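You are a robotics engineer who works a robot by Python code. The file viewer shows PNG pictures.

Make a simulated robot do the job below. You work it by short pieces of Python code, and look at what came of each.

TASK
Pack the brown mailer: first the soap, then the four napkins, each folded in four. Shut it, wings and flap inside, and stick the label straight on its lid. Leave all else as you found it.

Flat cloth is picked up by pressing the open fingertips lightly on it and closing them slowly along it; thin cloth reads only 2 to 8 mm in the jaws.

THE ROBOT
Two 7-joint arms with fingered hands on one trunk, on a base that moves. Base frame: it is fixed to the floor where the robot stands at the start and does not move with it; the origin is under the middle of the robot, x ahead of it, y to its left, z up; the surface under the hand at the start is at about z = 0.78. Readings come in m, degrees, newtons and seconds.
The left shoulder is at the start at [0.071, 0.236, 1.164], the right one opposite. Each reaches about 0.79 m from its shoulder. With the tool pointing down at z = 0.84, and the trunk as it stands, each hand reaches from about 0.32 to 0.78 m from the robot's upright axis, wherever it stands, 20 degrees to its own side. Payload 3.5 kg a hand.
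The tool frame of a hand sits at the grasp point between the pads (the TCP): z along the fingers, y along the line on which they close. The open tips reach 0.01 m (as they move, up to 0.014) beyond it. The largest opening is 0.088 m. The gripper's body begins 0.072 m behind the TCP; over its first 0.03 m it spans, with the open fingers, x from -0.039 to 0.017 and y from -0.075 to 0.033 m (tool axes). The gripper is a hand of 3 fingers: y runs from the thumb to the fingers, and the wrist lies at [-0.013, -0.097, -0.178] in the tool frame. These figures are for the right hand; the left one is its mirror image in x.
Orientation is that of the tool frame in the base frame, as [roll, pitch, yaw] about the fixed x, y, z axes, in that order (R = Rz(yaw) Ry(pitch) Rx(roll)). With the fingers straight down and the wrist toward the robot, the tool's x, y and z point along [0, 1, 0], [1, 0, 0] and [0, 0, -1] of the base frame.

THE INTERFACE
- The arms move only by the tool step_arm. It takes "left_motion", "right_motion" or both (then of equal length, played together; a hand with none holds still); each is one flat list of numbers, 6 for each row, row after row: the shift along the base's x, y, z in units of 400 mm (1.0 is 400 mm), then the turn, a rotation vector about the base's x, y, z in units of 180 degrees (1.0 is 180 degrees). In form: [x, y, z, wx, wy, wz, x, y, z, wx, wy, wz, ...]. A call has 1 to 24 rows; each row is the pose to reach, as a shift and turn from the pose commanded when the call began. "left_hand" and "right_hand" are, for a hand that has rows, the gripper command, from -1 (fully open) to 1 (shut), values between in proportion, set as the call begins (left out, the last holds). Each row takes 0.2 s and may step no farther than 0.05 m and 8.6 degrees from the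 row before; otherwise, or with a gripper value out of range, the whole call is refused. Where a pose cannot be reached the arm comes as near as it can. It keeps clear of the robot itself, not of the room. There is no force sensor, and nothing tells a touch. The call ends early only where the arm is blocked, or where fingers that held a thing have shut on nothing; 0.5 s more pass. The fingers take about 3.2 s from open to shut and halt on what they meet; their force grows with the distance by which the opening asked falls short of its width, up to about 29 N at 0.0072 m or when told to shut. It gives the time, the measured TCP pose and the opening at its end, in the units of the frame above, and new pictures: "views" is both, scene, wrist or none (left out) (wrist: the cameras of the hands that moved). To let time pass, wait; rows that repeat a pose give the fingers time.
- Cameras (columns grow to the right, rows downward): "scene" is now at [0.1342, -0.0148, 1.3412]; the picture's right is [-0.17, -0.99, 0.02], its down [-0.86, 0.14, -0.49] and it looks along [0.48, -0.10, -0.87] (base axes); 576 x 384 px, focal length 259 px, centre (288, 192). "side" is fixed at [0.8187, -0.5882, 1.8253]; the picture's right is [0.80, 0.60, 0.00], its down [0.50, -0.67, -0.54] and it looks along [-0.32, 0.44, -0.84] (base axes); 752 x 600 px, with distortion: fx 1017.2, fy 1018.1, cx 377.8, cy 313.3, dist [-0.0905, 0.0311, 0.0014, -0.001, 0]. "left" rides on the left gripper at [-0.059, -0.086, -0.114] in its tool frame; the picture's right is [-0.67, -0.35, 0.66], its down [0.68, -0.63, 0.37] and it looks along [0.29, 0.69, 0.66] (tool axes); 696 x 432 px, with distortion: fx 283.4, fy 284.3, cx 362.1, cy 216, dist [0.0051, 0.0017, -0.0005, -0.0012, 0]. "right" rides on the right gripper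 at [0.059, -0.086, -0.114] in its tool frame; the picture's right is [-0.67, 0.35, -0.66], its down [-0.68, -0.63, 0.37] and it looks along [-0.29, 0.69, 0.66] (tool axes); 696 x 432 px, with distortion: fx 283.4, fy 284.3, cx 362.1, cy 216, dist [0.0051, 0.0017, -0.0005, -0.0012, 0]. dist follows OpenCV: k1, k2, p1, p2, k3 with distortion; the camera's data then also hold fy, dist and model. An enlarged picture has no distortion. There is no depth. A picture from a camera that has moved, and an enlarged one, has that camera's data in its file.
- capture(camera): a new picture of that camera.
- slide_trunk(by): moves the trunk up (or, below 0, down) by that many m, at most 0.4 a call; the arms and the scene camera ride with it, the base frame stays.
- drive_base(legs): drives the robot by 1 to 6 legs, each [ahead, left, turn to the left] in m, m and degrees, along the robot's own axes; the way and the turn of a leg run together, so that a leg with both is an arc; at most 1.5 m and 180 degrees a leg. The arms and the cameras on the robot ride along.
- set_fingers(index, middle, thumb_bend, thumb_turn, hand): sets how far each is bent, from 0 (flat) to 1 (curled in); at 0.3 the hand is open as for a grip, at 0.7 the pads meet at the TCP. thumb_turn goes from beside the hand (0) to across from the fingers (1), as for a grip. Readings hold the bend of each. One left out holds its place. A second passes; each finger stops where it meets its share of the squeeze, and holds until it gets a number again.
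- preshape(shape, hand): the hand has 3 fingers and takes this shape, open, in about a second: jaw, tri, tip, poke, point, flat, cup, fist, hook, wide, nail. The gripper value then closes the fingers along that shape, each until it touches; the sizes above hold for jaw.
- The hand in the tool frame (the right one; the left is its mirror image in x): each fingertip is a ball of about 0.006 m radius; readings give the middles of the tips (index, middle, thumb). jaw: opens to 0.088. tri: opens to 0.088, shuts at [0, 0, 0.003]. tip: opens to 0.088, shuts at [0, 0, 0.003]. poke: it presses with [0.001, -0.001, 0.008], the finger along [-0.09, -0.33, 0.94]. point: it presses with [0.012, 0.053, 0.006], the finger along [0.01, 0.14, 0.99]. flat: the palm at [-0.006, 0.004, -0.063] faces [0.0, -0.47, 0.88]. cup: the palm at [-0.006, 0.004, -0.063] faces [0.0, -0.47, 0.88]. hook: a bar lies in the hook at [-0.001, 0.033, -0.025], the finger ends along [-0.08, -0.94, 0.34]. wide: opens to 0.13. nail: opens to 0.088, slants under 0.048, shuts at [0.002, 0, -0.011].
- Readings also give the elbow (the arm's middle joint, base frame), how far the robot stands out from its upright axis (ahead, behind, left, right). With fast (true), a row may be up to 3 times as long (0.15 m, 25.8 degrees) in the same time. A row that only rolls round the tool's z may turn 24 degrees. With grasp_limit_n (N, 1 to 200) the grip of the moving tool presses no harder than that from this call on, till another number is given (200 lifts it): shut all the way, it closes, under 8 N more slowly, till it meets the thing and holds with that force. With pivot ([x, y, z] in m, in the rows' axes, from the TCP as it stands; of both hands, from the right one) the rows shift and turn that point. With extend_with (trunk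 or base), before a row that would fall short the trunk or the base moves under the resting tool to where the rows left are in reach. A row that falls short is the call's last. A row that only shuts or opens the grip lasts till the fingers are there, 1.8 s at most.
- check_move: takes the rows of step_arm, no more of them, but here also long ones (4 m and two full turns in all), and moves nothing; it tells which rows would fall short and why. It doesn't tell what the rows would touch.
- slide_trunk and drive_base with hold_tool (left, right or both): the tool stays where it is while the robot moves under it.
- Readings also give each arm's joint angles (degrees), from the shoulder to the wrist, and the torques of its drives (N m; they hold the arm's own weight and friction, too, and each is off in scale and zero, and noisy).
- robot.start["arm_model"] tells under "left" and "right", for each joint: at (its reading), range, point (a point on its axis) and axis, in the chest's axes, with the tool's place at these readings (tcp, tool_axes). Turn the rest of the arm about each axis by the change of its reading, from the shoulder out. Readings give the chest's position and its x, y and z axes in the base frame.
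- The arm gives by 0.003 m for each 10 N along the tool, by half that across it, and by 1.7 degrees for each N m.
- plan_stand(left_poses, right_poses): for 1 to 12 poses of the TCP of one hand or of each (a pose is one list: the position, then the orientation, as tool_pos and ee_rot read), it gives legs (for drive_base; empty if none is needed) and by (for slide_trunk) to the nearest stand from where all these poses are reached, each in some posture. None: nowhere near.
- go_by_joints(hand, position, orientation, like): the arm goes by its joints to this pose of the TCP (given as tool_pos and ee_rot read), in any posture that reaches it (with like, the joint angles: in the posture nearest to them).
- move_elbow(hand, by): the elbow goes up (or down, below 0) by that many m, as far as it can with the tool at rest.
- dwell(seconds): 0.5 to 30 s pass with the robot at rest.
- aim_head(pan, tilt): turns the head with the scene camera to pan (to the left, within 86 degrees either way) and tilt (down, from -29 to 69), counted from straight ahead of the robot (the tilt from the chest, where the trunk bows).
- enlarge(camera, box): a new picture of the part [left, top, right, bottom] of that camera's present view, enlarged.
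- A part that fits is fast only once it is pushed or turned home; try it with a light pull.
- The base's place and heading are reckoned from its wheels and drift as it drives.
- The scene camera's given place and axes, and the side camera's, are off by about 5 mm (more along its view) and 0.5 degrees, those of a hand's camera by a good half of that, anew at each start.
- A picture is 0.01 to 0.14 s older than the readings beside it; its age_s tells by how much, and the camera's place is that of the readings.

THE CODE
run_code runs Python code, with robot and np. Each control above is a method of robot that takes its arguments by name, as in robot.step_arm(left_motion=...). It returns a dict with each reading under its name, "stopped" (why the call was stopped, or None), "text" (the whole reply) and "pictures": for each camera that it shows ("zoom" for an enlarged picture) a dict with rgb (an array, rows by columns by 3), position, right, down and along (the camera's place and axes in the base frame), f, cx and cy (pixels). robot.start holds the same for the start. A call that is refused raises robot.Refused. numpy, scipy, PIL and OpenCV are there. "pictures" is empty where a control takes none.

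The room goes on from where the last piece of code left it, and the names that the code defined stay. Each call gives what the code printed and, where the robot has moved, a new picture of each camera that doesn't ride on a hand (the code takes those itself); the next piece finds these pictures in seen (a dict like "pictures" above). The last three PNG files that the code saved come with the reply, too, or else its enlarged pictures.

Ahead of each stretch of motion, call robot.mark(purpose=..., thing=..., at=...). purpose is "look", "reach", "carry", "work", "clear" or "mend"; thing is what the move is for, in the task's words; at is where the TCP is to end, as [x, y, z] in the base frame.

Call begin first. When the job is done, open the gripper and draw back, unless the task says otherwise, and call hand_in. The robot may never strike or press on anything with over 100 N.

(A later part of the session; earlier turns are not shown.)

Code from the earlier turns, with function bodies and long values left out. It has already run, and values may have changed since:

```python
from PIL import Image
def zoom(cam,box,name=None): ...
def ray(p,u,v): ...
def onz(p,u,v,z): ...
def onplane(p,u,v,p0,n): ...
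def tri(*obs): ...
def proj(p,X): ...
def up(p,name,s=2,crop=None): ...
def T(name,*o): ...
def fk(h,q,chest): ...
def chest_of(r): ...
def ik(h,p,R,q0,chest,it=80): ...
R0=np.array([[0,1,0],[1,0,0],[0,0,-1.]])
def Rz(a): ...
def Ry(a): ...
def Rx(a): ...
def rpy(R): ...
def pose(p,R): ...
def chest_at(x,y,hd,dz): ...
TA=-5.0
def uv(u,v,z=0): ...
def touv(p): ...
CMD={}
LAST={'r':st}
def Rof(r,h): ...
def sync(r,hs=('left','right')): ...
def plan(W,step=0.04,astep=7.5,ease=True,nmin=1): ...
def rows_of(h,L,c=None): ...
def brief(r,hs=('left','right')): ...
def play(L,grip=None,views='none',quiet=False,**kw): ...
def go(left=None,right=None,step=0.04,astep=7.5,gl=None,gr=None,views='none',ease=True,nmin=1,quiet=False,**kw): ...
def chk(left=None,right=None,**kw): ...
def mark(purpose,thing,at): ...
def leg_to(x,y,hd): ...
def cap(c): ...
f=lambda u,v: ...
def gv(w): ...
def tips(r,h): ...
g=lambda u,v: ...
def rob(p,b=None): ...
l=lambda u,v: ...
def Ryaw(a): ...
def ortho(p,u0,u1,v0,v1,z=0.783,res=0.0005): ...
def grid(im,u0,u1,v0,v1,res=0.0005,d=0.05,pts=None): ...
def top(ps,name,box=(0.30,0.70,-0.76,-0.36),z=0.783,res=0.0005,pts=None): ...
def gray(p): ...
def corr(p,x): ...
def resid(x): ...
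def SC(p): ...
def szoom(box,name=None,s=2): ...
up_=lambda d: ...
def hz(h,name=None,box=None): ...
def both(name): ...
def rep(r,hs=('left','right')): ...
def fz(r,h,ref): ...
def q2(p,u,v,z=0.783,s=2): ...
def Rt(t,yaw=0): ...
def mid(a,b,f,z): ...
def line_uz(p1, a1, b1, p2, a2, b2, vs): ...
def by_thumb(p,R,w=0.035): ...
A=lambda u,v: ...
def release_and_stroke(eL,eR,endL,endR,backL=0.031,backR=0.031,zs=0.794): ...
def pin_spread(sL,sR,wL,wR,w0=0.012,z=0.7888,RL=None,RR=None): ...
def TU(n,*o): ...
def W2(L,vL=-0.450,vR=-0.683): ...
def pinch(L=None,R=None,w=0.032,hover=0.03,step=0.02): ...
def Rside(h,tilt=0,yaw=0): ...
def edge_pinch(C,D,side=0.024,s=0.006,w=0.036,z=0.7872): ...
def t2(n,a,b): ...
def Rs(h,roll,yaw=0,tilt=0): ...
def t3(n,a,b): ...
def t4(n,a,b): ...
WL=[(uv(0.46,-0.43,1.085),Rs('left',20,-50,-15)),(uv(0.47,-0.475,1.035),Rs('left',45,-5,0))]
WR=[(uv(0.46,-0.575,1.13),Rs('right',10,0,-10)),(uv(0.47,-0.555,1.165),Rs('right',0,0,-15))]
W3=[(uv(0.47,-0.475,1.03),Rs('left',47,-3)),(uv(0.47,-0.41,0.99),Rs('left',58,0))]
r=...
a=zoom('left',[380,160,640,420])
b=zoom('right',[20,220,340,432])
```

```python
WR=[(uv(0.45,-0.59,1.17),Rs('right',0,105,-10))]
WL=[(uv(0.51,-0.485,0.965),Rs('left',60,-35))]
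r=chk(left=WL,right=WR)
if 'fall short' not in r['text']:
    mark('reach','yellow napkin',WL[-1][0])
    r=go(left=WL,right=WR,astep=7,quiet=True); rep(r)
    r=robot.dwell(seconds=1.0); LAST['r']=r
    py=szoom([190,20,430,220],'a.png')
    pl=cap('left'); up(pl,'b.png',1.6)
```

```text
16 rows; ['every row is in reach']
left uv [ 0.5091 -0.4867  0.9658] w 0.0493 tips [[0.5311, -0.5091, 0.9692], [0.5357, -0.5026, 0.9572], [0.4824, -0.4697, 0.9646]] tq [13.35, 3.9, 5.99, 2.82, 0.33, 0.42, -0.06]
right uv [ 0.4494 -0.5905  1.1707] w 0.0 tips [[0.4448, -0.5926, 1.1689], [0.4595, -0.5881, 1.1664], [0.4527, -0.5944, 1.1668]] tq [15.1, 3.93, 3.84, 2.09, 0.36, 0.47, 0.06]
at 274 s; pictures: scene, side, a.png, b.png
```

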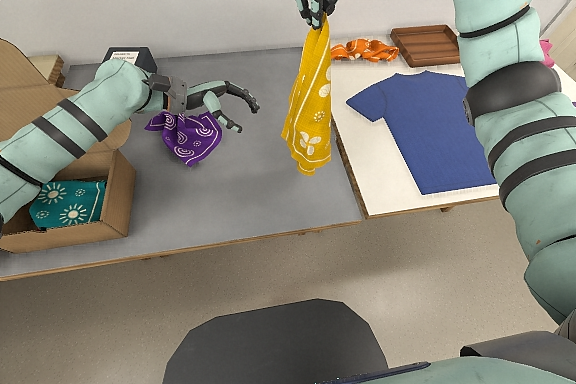

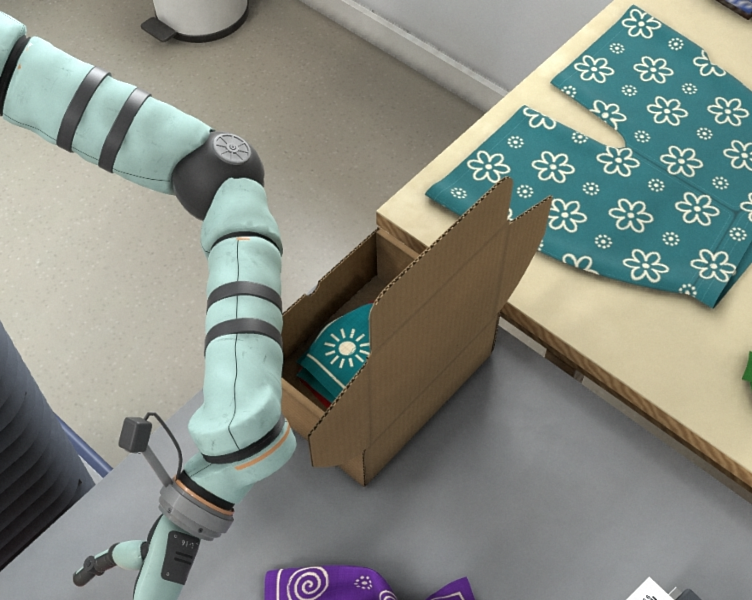

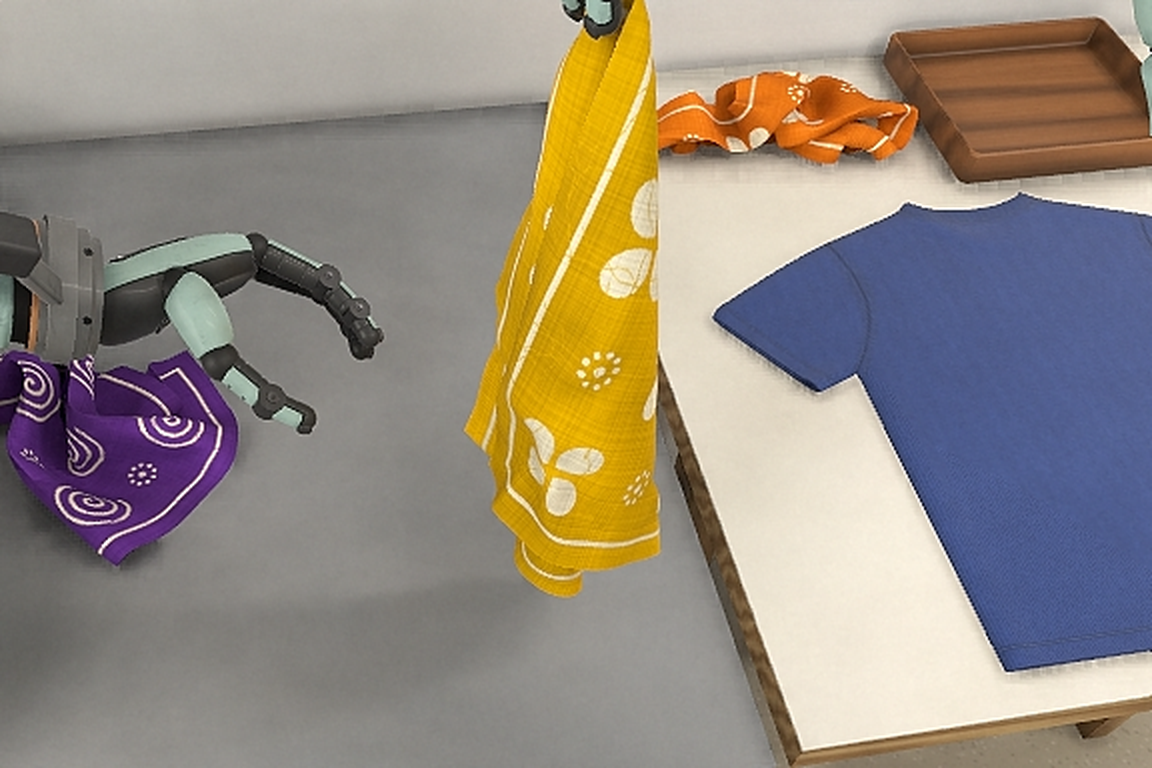

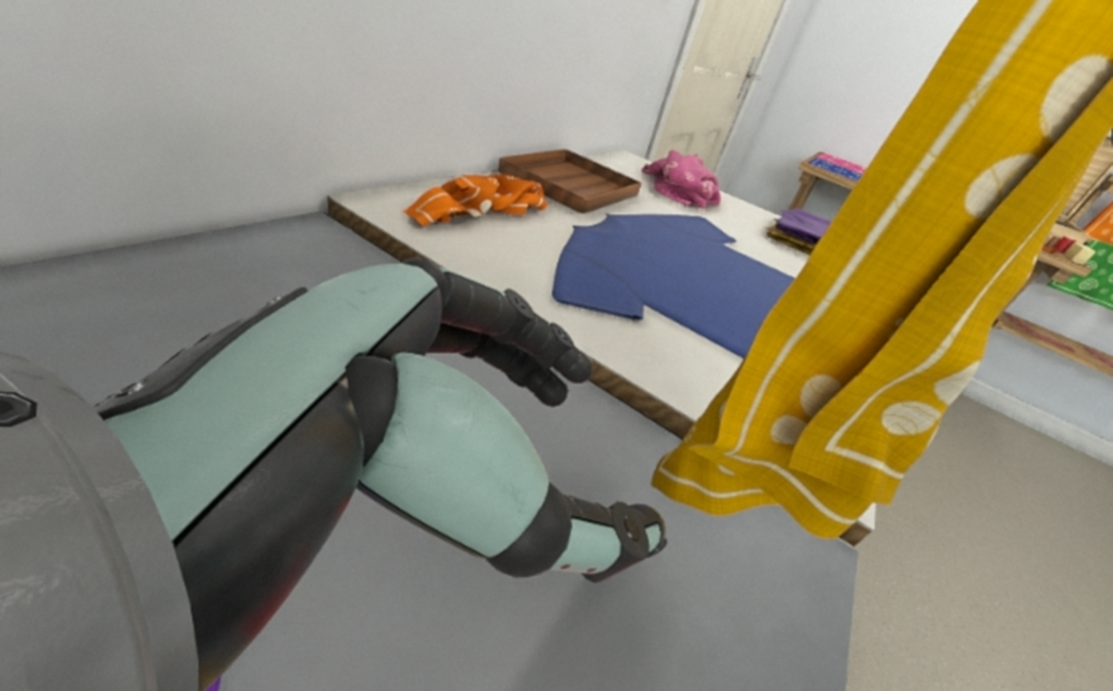

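```python
a=zoom('left',[395,200,615,360]); up(a,'b.png',1.5)
py=szoom([265,110,345,185],'a.png')
```

```text
at 276 s; pictures: b.png, a.png
```

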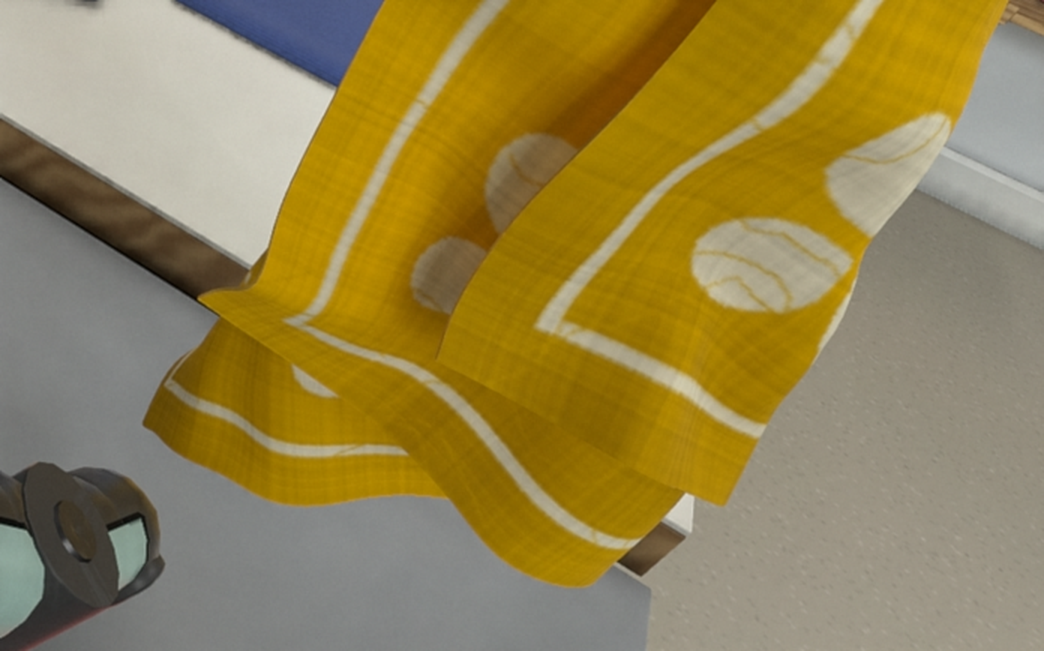

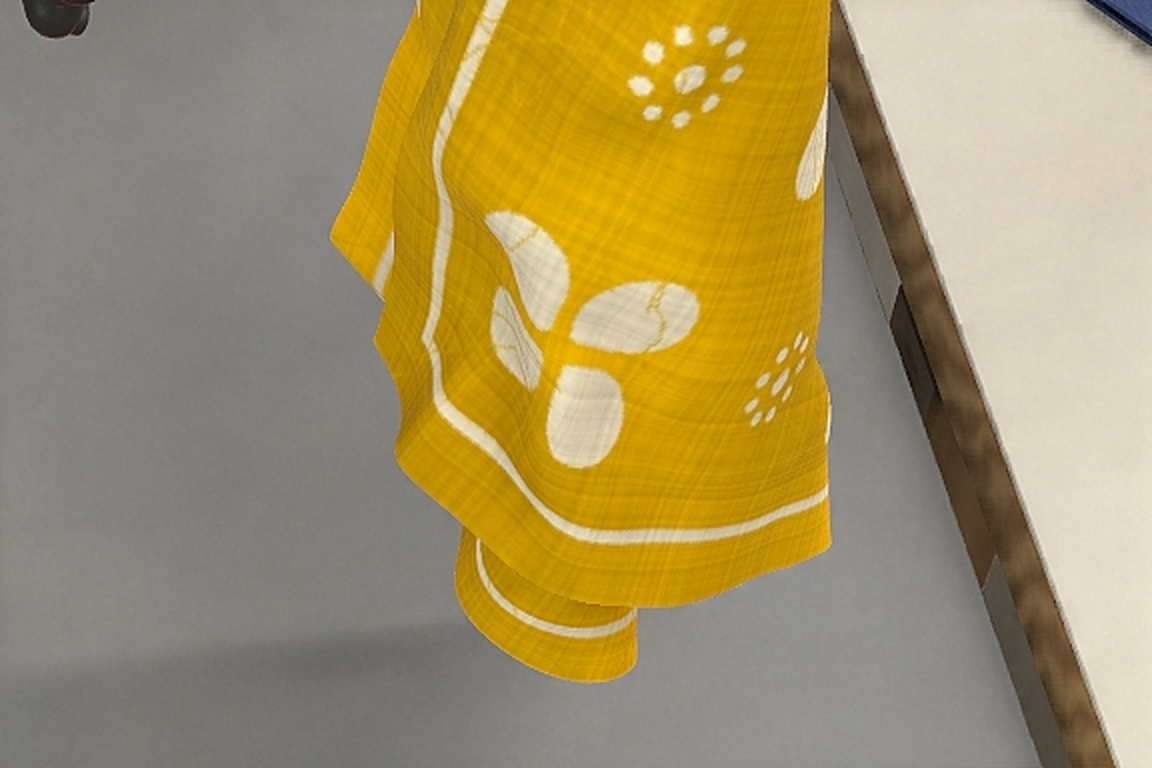

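```python
def t5(n,s,h): return TU(n,(py,s[0]/2,s[1]/2),(a,h[0]/1.5,h[1]/1.5))
t5('A',(330,238),(198,299)); t5('D',(373,339),(438,362)); t5('D line',(425,341),(538,329)); t5('D petal',(515,335),(770,265)); t5('D petal2',(530,265),(885,175)); t5('D bend',(397,458),(725,505))
PR_=np.array(LAST['r']['right_tool_pos'])
for px in [(288,321),(198,299),(400,362),(385,170)]:
    o,d=ray(a,px[0]/1.5,px[1]/1.5)
    print(px,[ (touv(o+d*s).round(3).tolist(),round(float(np.linalg.norm(o+d*s-PR_)),3)) for s in (0.2,0.21,0.22,0.23)])
```

```text
A [ 0.4892 -0.5537  0.9281] [0.0018, 0.0018]
D [ 0.4498 -0.556   0.9426] [0.0013, 0.0013]
D line [ 0.4393 -0.5642  0.9531] [0.001, 0.001]
D petal [ 0.4176 -0.5758  0.9779] [0.001, 0.001]
D petal2 [ 0.4148 -0.5765  0.9989] [0.001, 0.001]
D bend [ 0.4094 -0.552   0.9537] [0.004, 0.004]
(288, 321) [([0.473, -0.536, 0.948], 0.23), ([0.473, -0.544, 0.941], 0.235), ([0.473, -0.551, 0.935], 0.239), ([0.473, -0.559, 0.929], 0.244)]
(198, 299) [([0.487, -0.533, 0.944], 0.236), ([0.488, -0.54, 0.938], 0.241), ([0.488, -0.548, 0.931], 0.246), ([0.488, -0.556, 0.925], 0.251)]
(400, 362) [([0.456, -0.537, 0.952], 0.225), ([0.455, -0.545, 0.945], 0.229), ([0.454, -0.553, 0.939], 0.234), ([0.453, -0.561, 0.933], 0.239)]
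(385, 170) [([0.473, -0.553, 0.971], 0.204), ([0.473, -0.561, 0.966], 0.207), ([0.472, -0.57, 0.961], 0.211), ([0.472, -0.578, 0.956], 0.216)]
at 276 s; pictures: none, as the robot has not moved
```

```python
RL=Rs('left',70,-55); G=uv(0.473,-0.558,0.937)
W=[(uv(0.512,-0.535,0.942),Rs('left',68,-52)),(uv(0.497,-0.547,0.938),RL)]
r=chk(left=W+[(G,RL)])
if 'fall short' not in r['text']:
    mark('reach','yellow napkin',G)
    r=go(left=W,step=0.02,gl=gv(0.036),quiet=True); rep(r,['left'])
    a2=hz('left','b.png',[300,170,540,400]); py=szoom([250,100,345,185],'a.png')
```

```text
5 rows; every row is in reach
left uv [ 0.4959 -0.5483  0.9391] w 0.0357 tips [[0.5057, -0.5708, 0.9431], [0.5096, -0.5675, 0.9294], [0.4792, -0.5297, 0.9384]] tq [14.86, 1.98, 3.99, 3.17, 0.71, 0.17, -0.01]
at 278 s; pictures: scene, side, b.png, a.png
```

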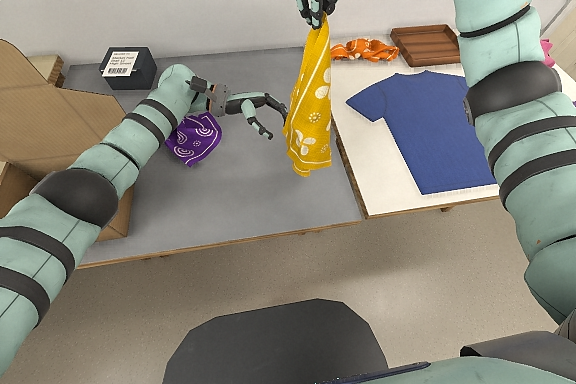

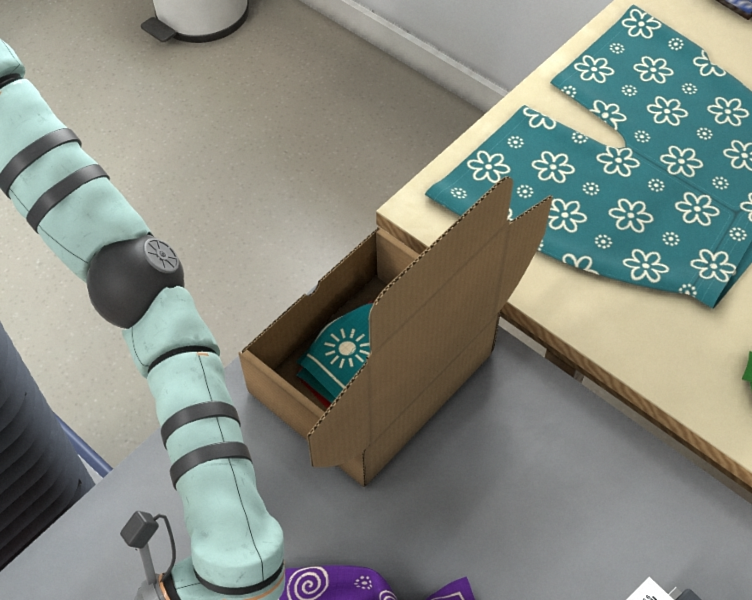

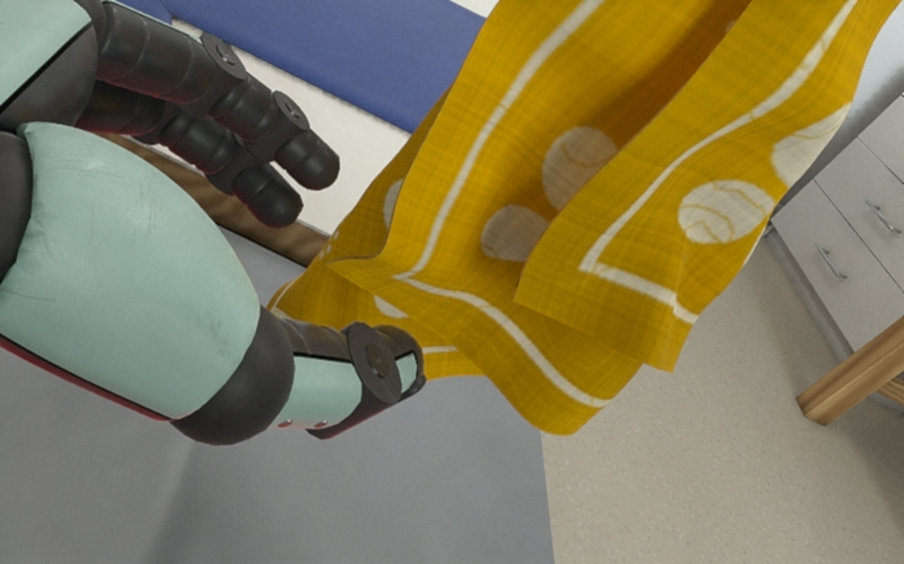

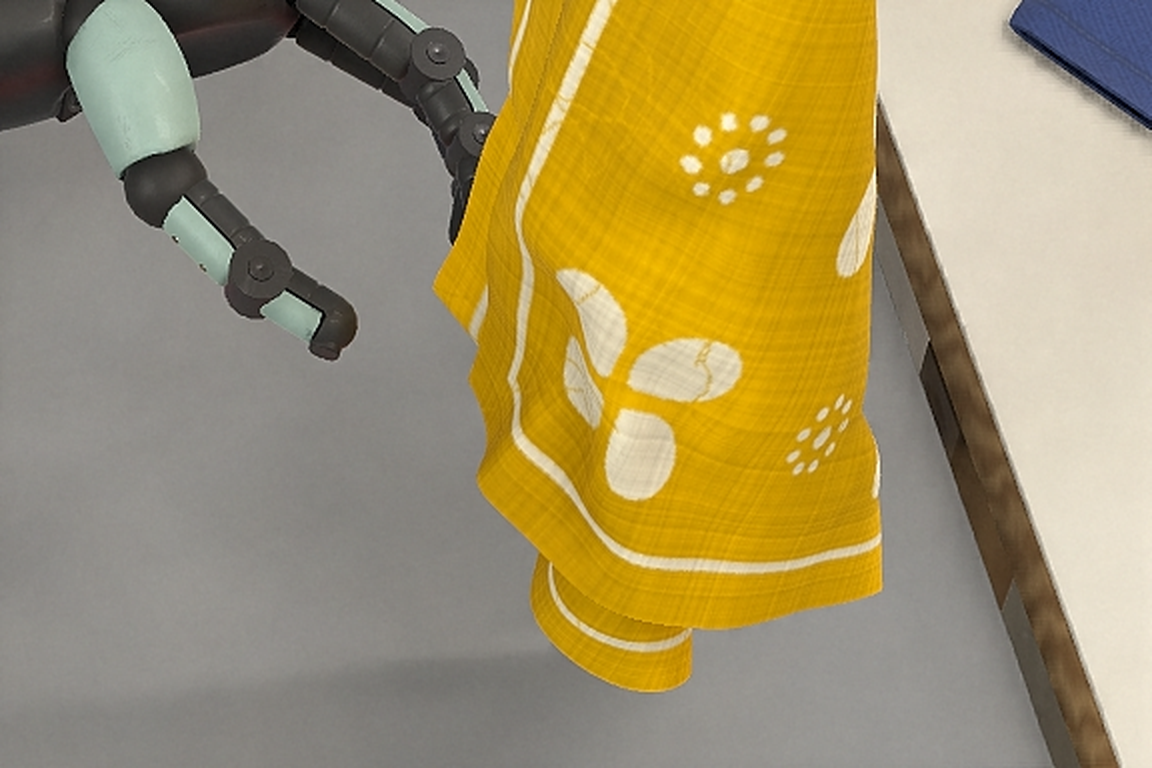

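```python
def t6(n,h1,h2): return TU(n,(a,h1[0]/1.5,h1[1]/1.5),(a2,h2[0]/1.3,h2[1]/1.3))
t6('A',(198,299),(328,264)); t6('A line',(288,321),(395,277)); t6('A line up',(420,103),(487,133)); t6('petal',(447,277),(512,233)); t6('AB line',(430,381),(490,305)); t6('D',(438,362),(515,301))
```

```text
A [ 0.4894 -0.5776  0.9075] [0.0014, 0.0014]
A line [ 0.4719 -0.5784  0.914 ] [0.0007, 0.0007]
A line up [ 0.4723 -0.5873  0.9642] [0.0024, 0.0024]
petal [ 0.4526 -0.581   0.9416] [0.0008, 0.0008]
AB line [ 0.443  -0.5849  0.9151] [0.0007, 0.0007]
D [ 0.4469 -0.5681  0.9327] [0.0004, 0.0004]
at 278 s; pictures: none, as the robot has not moved
```

```python
r=LAST['r']; tp=tips(r,'left'); print('tips px scene',proj(py,tp)*2,'hand',proj(a2,tp)*1.3)
TU('A',(py,433/2,288/2),(a2,328/1.3,264/1.3)); TU('D',(py,469/2,377/2),(a2,515/1.3,301/1.3)); TU('D line',(py,511/2,379/2),(a2,580/1.3,270/1.3))
TU('thumb',(py,334/2,320/2),(a2,400/1.3,355/1.3)); print(touv(tp[2]))
```

```text
tips px scene [[484.3699 201.5119]
 [466.3389 233.1107]
 [323.8359 320.1421]] hand [[322.5995 159.6924]
 [283.1273 200.2046]
 [394.6584 345.8877]]
A [ 0.4943 -0.5567  0.9276] [0.0008, 0.0008]
D [ 0.4535 -0.5578  0.9421] [0.0014, 0.0014]
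D line [ 0.4427 -0.5651  0.9527] [0.0013, 0.0013]
thumb [ 0.478  -0.5308  0.9377] [0.0016, 0.0016]
[ 0.4792 -0.5297  0.9384]
at 278 s; pictures: none, as the robot has not moved
```

```python
G=uv(0.476,-0.561,0.939)
r=go(left=[(G,RL)],step=0.012,quiet=True)
a3=hz('left','b.png',[300,170,540,400])
r=go(left=[(G,RL)],gl=1,nmin=7,quiet=True,grasp_limit_n=15); rep(r,['left']); print(r['left_bend'])
a4=hz('left','c.png',[300,170,540,400]); py=szoom([250,100,345,185],'a.png')
```

```text
left uv [ 0.4748 -0.5625  0.9399] w 0.0 tips [[0.4717, -0.5684, 0.9459], [0.4739, -0.561, 0.9298], [0.4712, -0.5627, 0.94]] tq [14.58, 1.5, 3.74, 4.12, 0.6, 0.3, 0.0]
[0.69, 0.72, 0.7, 1.0]
at 284 s; pictures: scene, side, b.png, c.png, a.png
```

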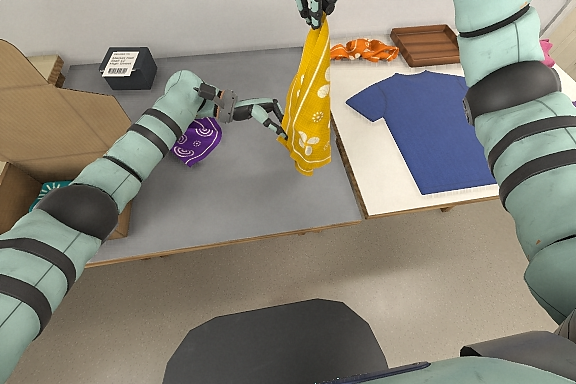

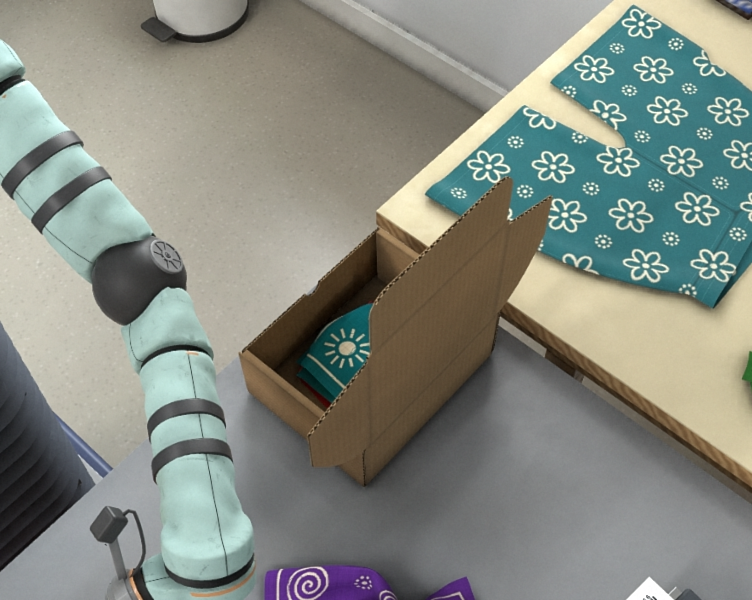

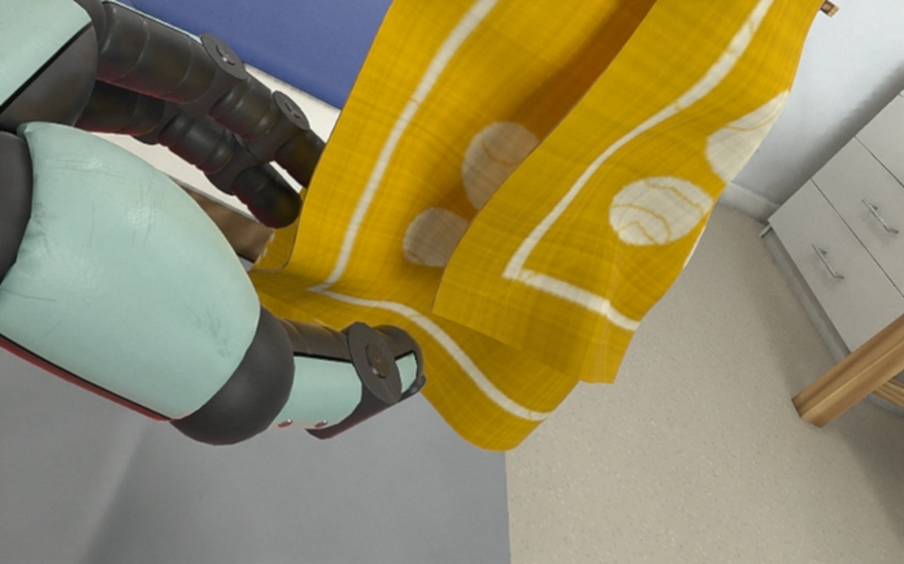

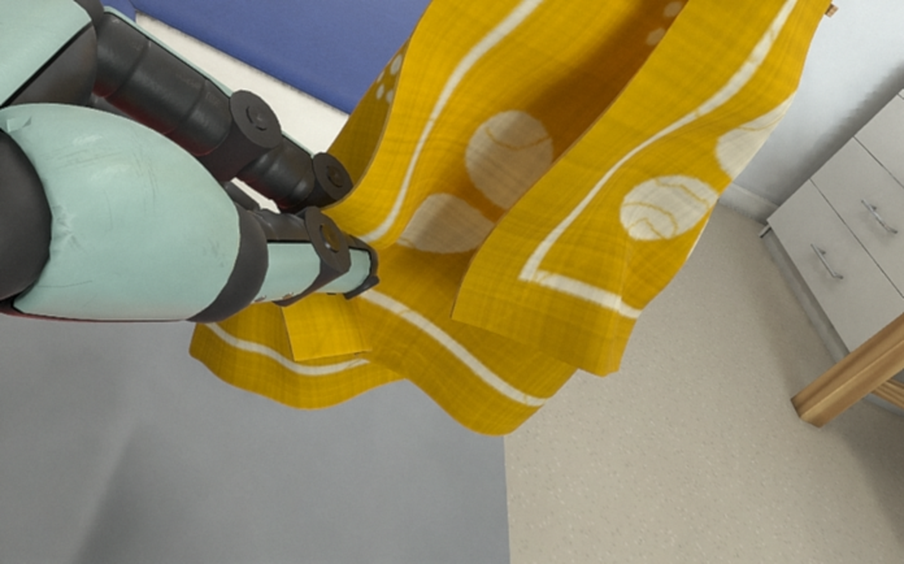

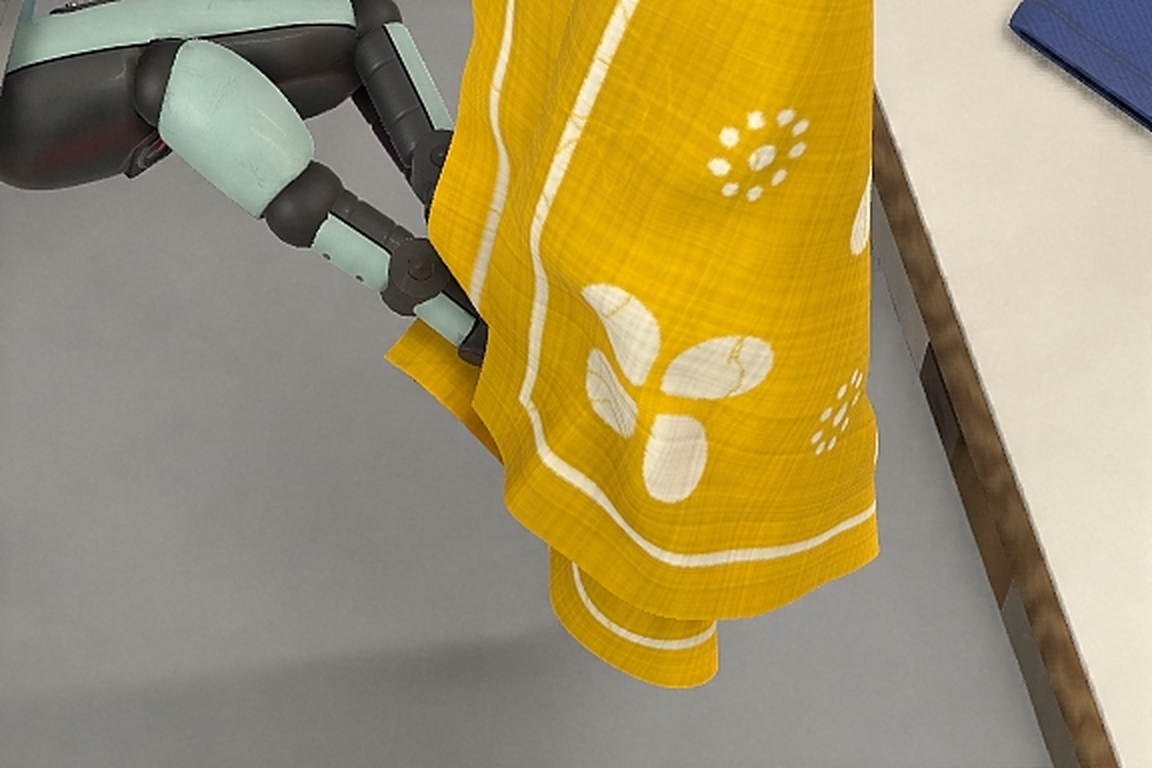

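```python
WL=[(uv(0.48,-0.49,0.97),Rs('left',48,-32)),(uv(0.485,-0.452,1.04),Rs('left',26,-12)),(uv(0.49,-0.443,1.10),Rs('left',10,0))]
WR=[(uv(0.46,-0.62,1.155),Rs('right',0,103,-10)),(uv(0.48,-0.657,1.135),Rs('right',0,100,-10)),(uv(0.49,-0.673,1.10),Rs('right',0,100,-10))]
r=chk(left=WL,right=WR)
if 'fall short' not in r['text']:
    mark('work','yellow napkin',WL[-1][0])
    r=go(left=WL,right=WR,step=0.025,astep=7,quiet=True); rep(r)
    py=szoom([170,40,410,240],'a.png')
    pl=cap('left');pr=cap('right')
    Image.fromarray(np.hstack([pl['rgb'],pr['rgb']])).save('c.png')
```

```text
13 rows; ['every row is in reach']
left uv [ 0.4884 -0.4442  1.1015] w 0.0 tips [[0.4932, -0.4503, 1.0987], [0.4852, -0.4351, 1.0966], [0.4866, -0.4443, 1.0979]] tq [12.32, 3.61, 6.44, -0.69, -0.25, -0.24, -0.08]
right uv [ 0.4892 -0.6739  1.1004] w 0.0 tips [[0.484, -0.674, 1.0977], [0.5002, -0.6711, 1.0959], [0.4921, -0.6781, 1.0965]] tq [14.44, 6.03, 3.89, 2.48, 0.16, 0.18, 0.08]
at 288 s; pictures: scene, side, a.png, c.png
```

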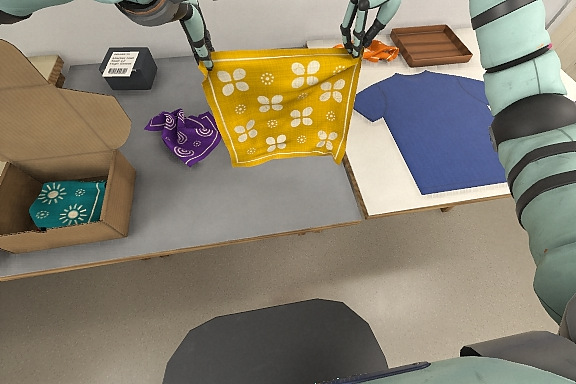

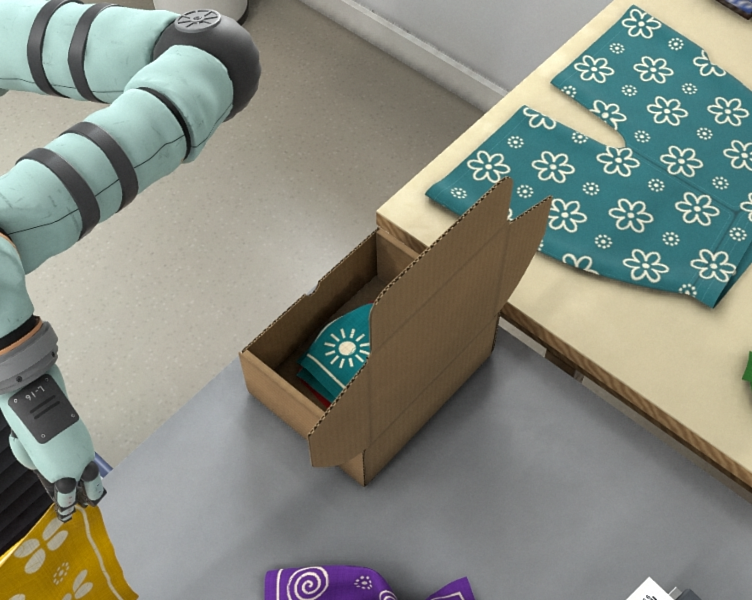

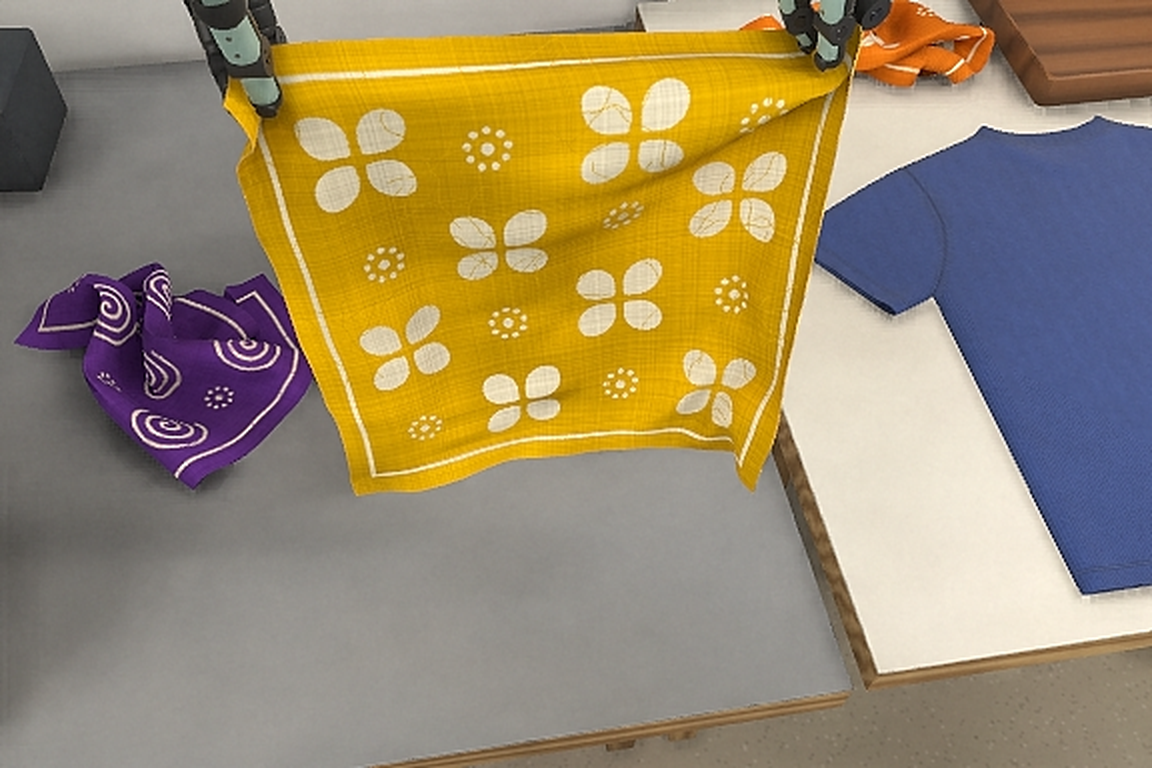

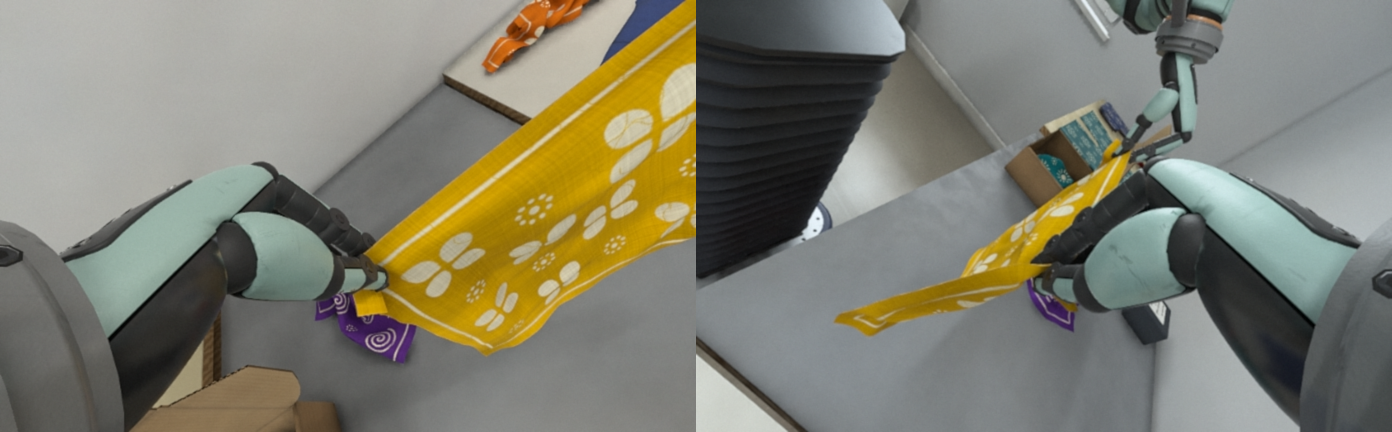

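```python
def W3(L,vL=-0.445,vR=-0.675,yR=105):
    return [(uv(u,vL,z),Rt(t)) for u,z,t,tr in L],[(uv(u,vR,z),Rt(tr,yR)) for u,z,t,tr in L]
WL,WR=W3([(0.60,1.075,-10,-10),(0.665,1.058,-15,-10),(0.635,1.038,-15,-10),(0.575,1.018,-12,-10),(0.515,0.99,-10,-10),(0.465,0.958,-8,-10),(0.425,0.925,-5,-10)])
r=chk(left=WL,right=WR)
if 'fall short' not in r['text']:
    mark('work','yellow napkin',WL[-1][0])
    r=go(left=WL,right=WR,step=[0.03,0.02,0.015,0.022,0.022,0.02,0.018],quiet=True); rep(r)
    py=szoom([190,80,390,240],'a.png')
    pl=cap('left');pr=cap('right')
    Image.fromarray(np.hstack([pl['rgb'],pr['rgb']])).save('c.png')
```

```text
13 rows; ['right hand would fall short: row 4, 5, 6, 7 (row 4: the arm is stretched; short by 0.037 m and 1.0 degrees; another posture of the arm reaches the last pose; with extend_with the robot looks for a place from which the rows are in reach)']
at 290 s; pictures: scene, side
```

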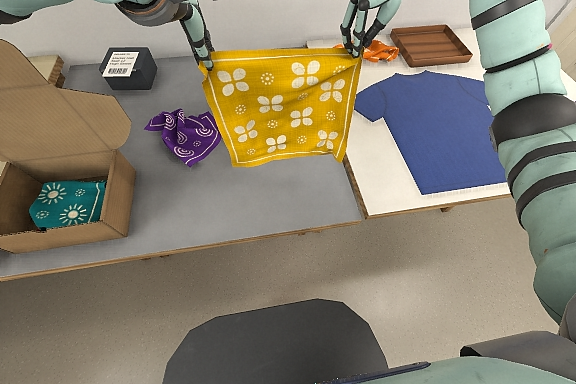

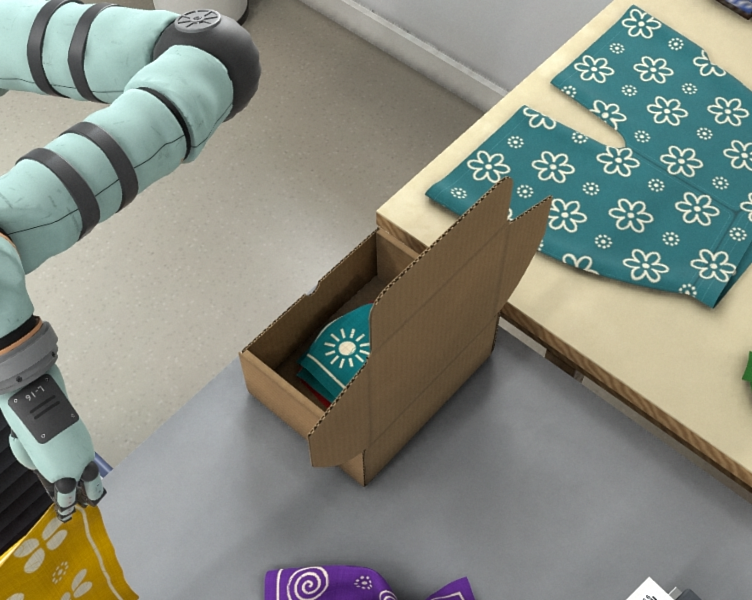

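```python
def Rr(t,tr,yR=100): return Rz(TA)@Ry(t)@Rz(yR)@Ry(tr)@R0
def W3(L,vL=-0.445,vR=-0.675,yR=100):
    return [(uv(u,vL,z),Rt(t)) for u,z,t,tr in L],[(uv(u,vR,z),Rr(t,tr,yR)) for u,z,t,tr in L]
WL,WR=W3([(0.58,1.078,-12,-10),(0.635,1.058,-18,-10),(0.605,1.038,-16,-10),(0.545,1.018,-12,-10),(0.49,0.99,-8,-10),(0.44,0.958,-4,-10),(0.405,0.925,0,-10)])
r=chk(left=WL,right=WR)
if 'fall short' not in r['text']:
    mark('work','yellow napkin',WL[-1][0])
    r=go(left=WL,right=WR,step=[0.03,0.02,0.015,0.022,0.022,0.02,0.018],quiet=True); rep(r)
    py=szoom([190,80,390,240],'a.png')
    pl=cap('left');pr=cap('right')
    Image.fromarray(np.hstack([pl['rgb'],pr['rgb']])).save('c.png')
```

```text
12 rows; ['every row is in reach']
left uv [ 0.4044 -0.4462  0.9255] w 0.0 tips [[0.4092, -0.4517, 0.9217], [0.4012, -0.4364, 0.9222], [0.4026, -0.4457, 0.9219]] tq [11.13, 3.17, 6.23, 0.85, -0.32, -0.35, -0.11]
right uv [ 0.4041 -0.676   0.9251] w 0.0 tips [[0.3989, -0.6761, 0.9224], [0.415, -0.6731, 0.9207], [0.4078, -0.6796, 0.9222]] tq [10.6, 5.71, 3.77, 3.27, 0.26, 0.26, 0.06]
at 295 s; pictures: scene, side, a.png, c.png
```

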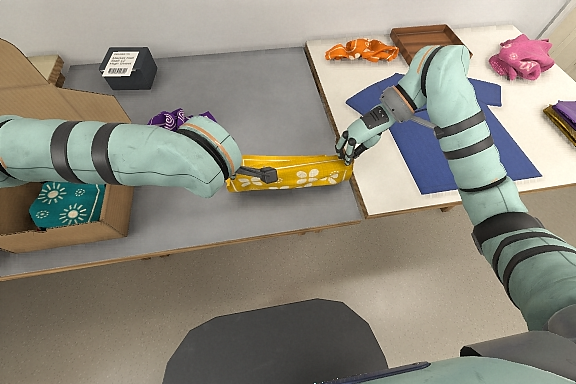

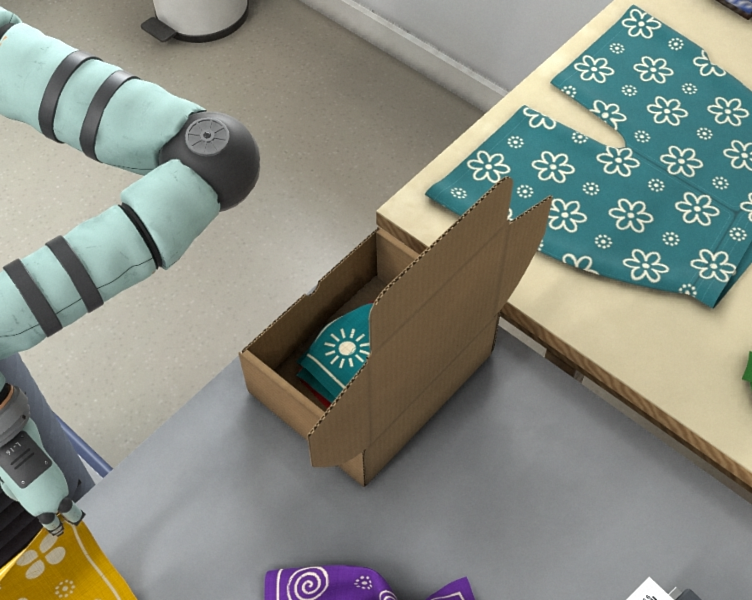

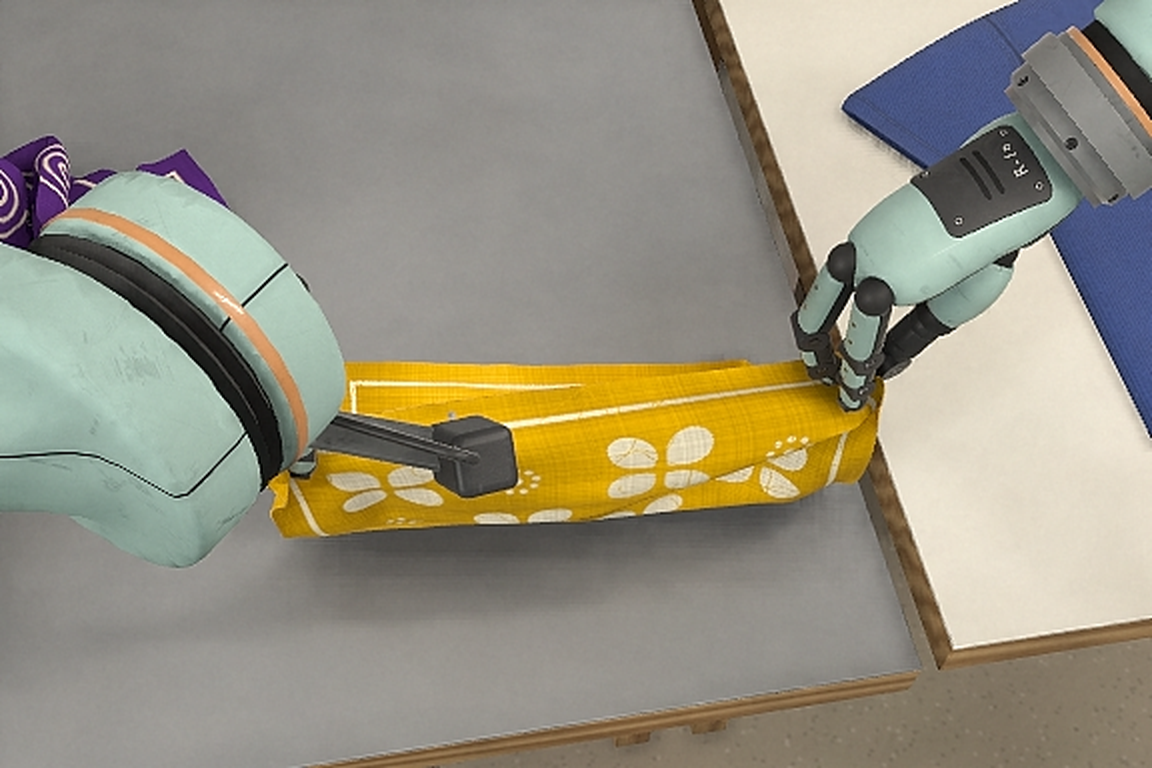

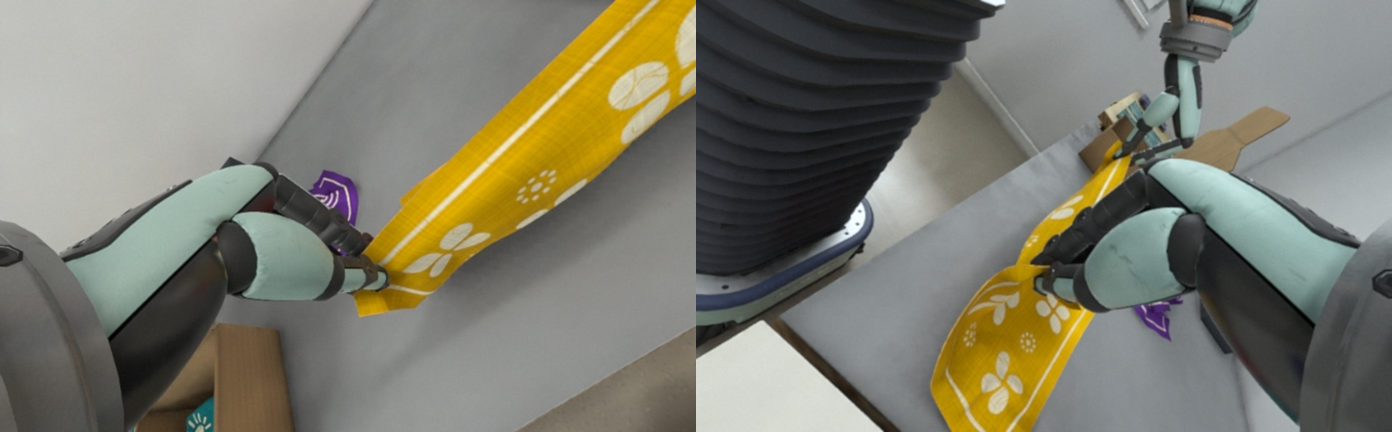

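```python
for n,(a_,b_) in dict(lineL=(352,382),edgeL=(352,361),mid=(540,364),R=(747,361)).items(): print(n,q2(py,a_,b_,0.783))
print('left cam corner',touv(onz(pl,401,197,0.783)))
for px in [(1034,431),(1097,315),(1022,431),(930,380)]: print(px,touv(onz(pr,px[0]-696,px[1],0.783)))
b=zoom('right',[200,230,480,432]); up(b,'b.png',1.5)
top(py,'a.png',box=(0.33,0.62,-0.76,-0.36),z=0.783)
```

```text
lineL [ 0.545  -0.4631  0.783 ]
edgeL [ 0.5597 -0.4643  0.783 ]
mid [ 0.5422 -0.5682  0.783 ]
R [ 0.5273 -0.6846  0.783 ]
left cam corner [ 0.5619 -0.4531  0.783 ]
(1034, 431) [ 0.5355 -0.665   0.783 ]
(1097, 315) [ 0.5637 -0.4928  0.783 ]
(1022, 431) [ 0.5238 -0.6724  0.783 ]
(930, 380) [ 0.4305 -0.6949  0.783 ]
at 295 s; pictures: b.png, a.png
```

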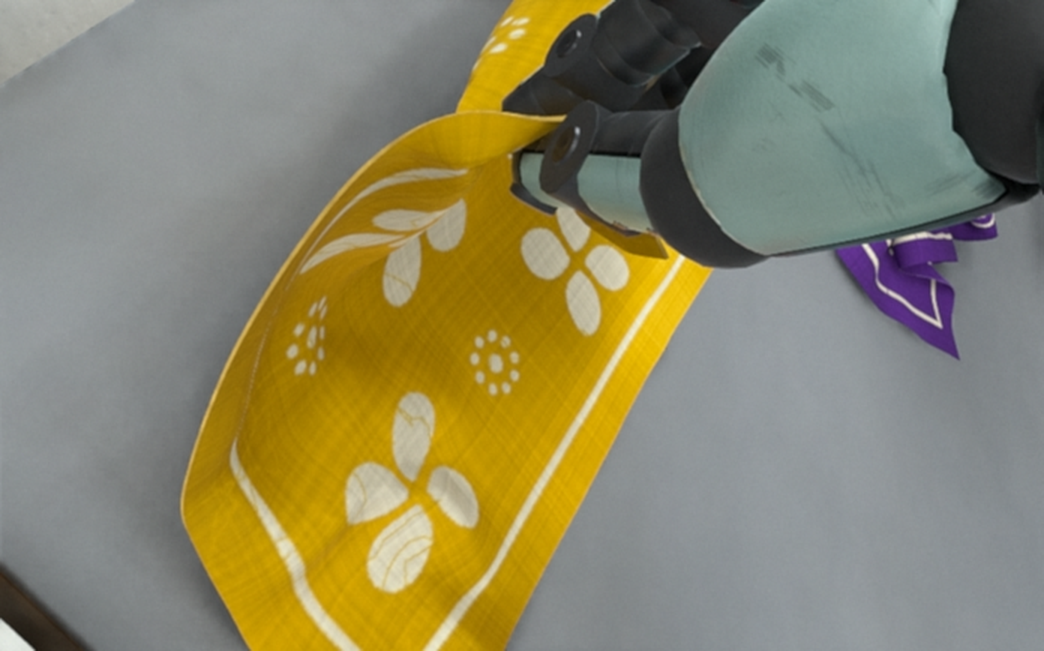

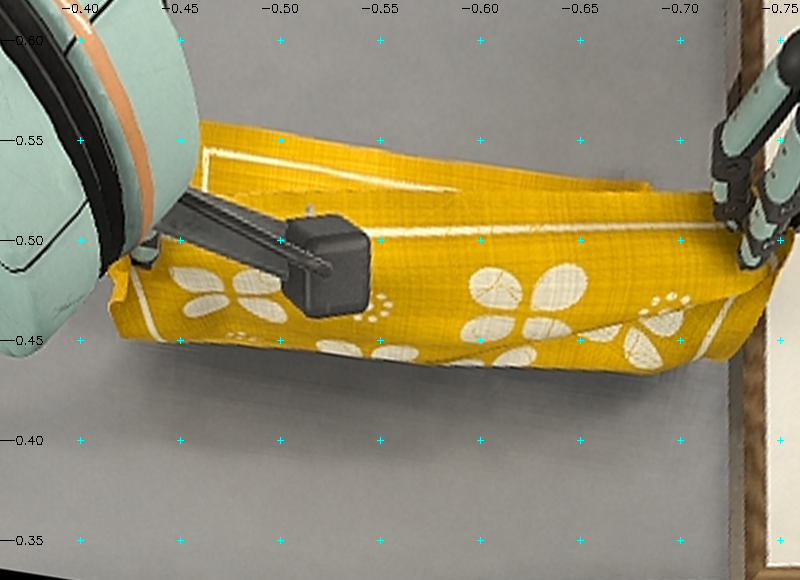

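```python
S=[(0.20,0.895,8),(0.52,0.868,18),(0.82,0.835,28),(1.0,0.806,35)]
L0=np.array([0.405,-0.445]);L1=np.array([0.537,-0.467]);R0_=np.array([0.405,-0.675]);R1=np.array([0.505,-0.695])
WL=[(uv(*(L0+(L1-L0)*f),z),Rt(t,-8*f)) for f,z,t in S]
WR=[(uv(*(R0_+(R1-R0_)*f),z),Rr(t*0.4,-12,100-8*f)) for f,z,t in S]
r=chk(left=WL,right=WR)
if 'fall short' not in r['text']:
    mark('work','yellow napkin',WL[-1][0])
    r=go(left=WL,right=WR,step=[0.02,0.02,0.018,0.012],quiet=True); rep(r)
    py=szoom([200,100,380,230],'a.png')
    pl=cap('left');pr=cap('right')
    Image.fromarray(np.hstack([pl['rgb'],pr['rgb']])).save('c.png')
```

```text
6 rows; ['every row is in reach']
left uv [ 0.5357 -0.4682  0.806 ] w 0.0 tips [[0.5367, -0.4739, 0.8001], [0.5326, -0.4579, 0.8051], [0.5323, -0.4672, 0.8041]] tq [15.04, 3.57, 3.73, 2.0, -0.2, -0.28, -0.07]
right uv [ 0.5043 -0.697   0.8063] w 0.0 tips [[0.4986, -0.6963, 0.8049], [0.5141, -0.6956, 0.7993], [0.5066, -0.7011, 0.8026]] tq [13.53, 5.81, 2.04, 4.36, 0.23, 0.06, 0.04]
at 299 s; pictures: scene, side, a.png, c.png
```

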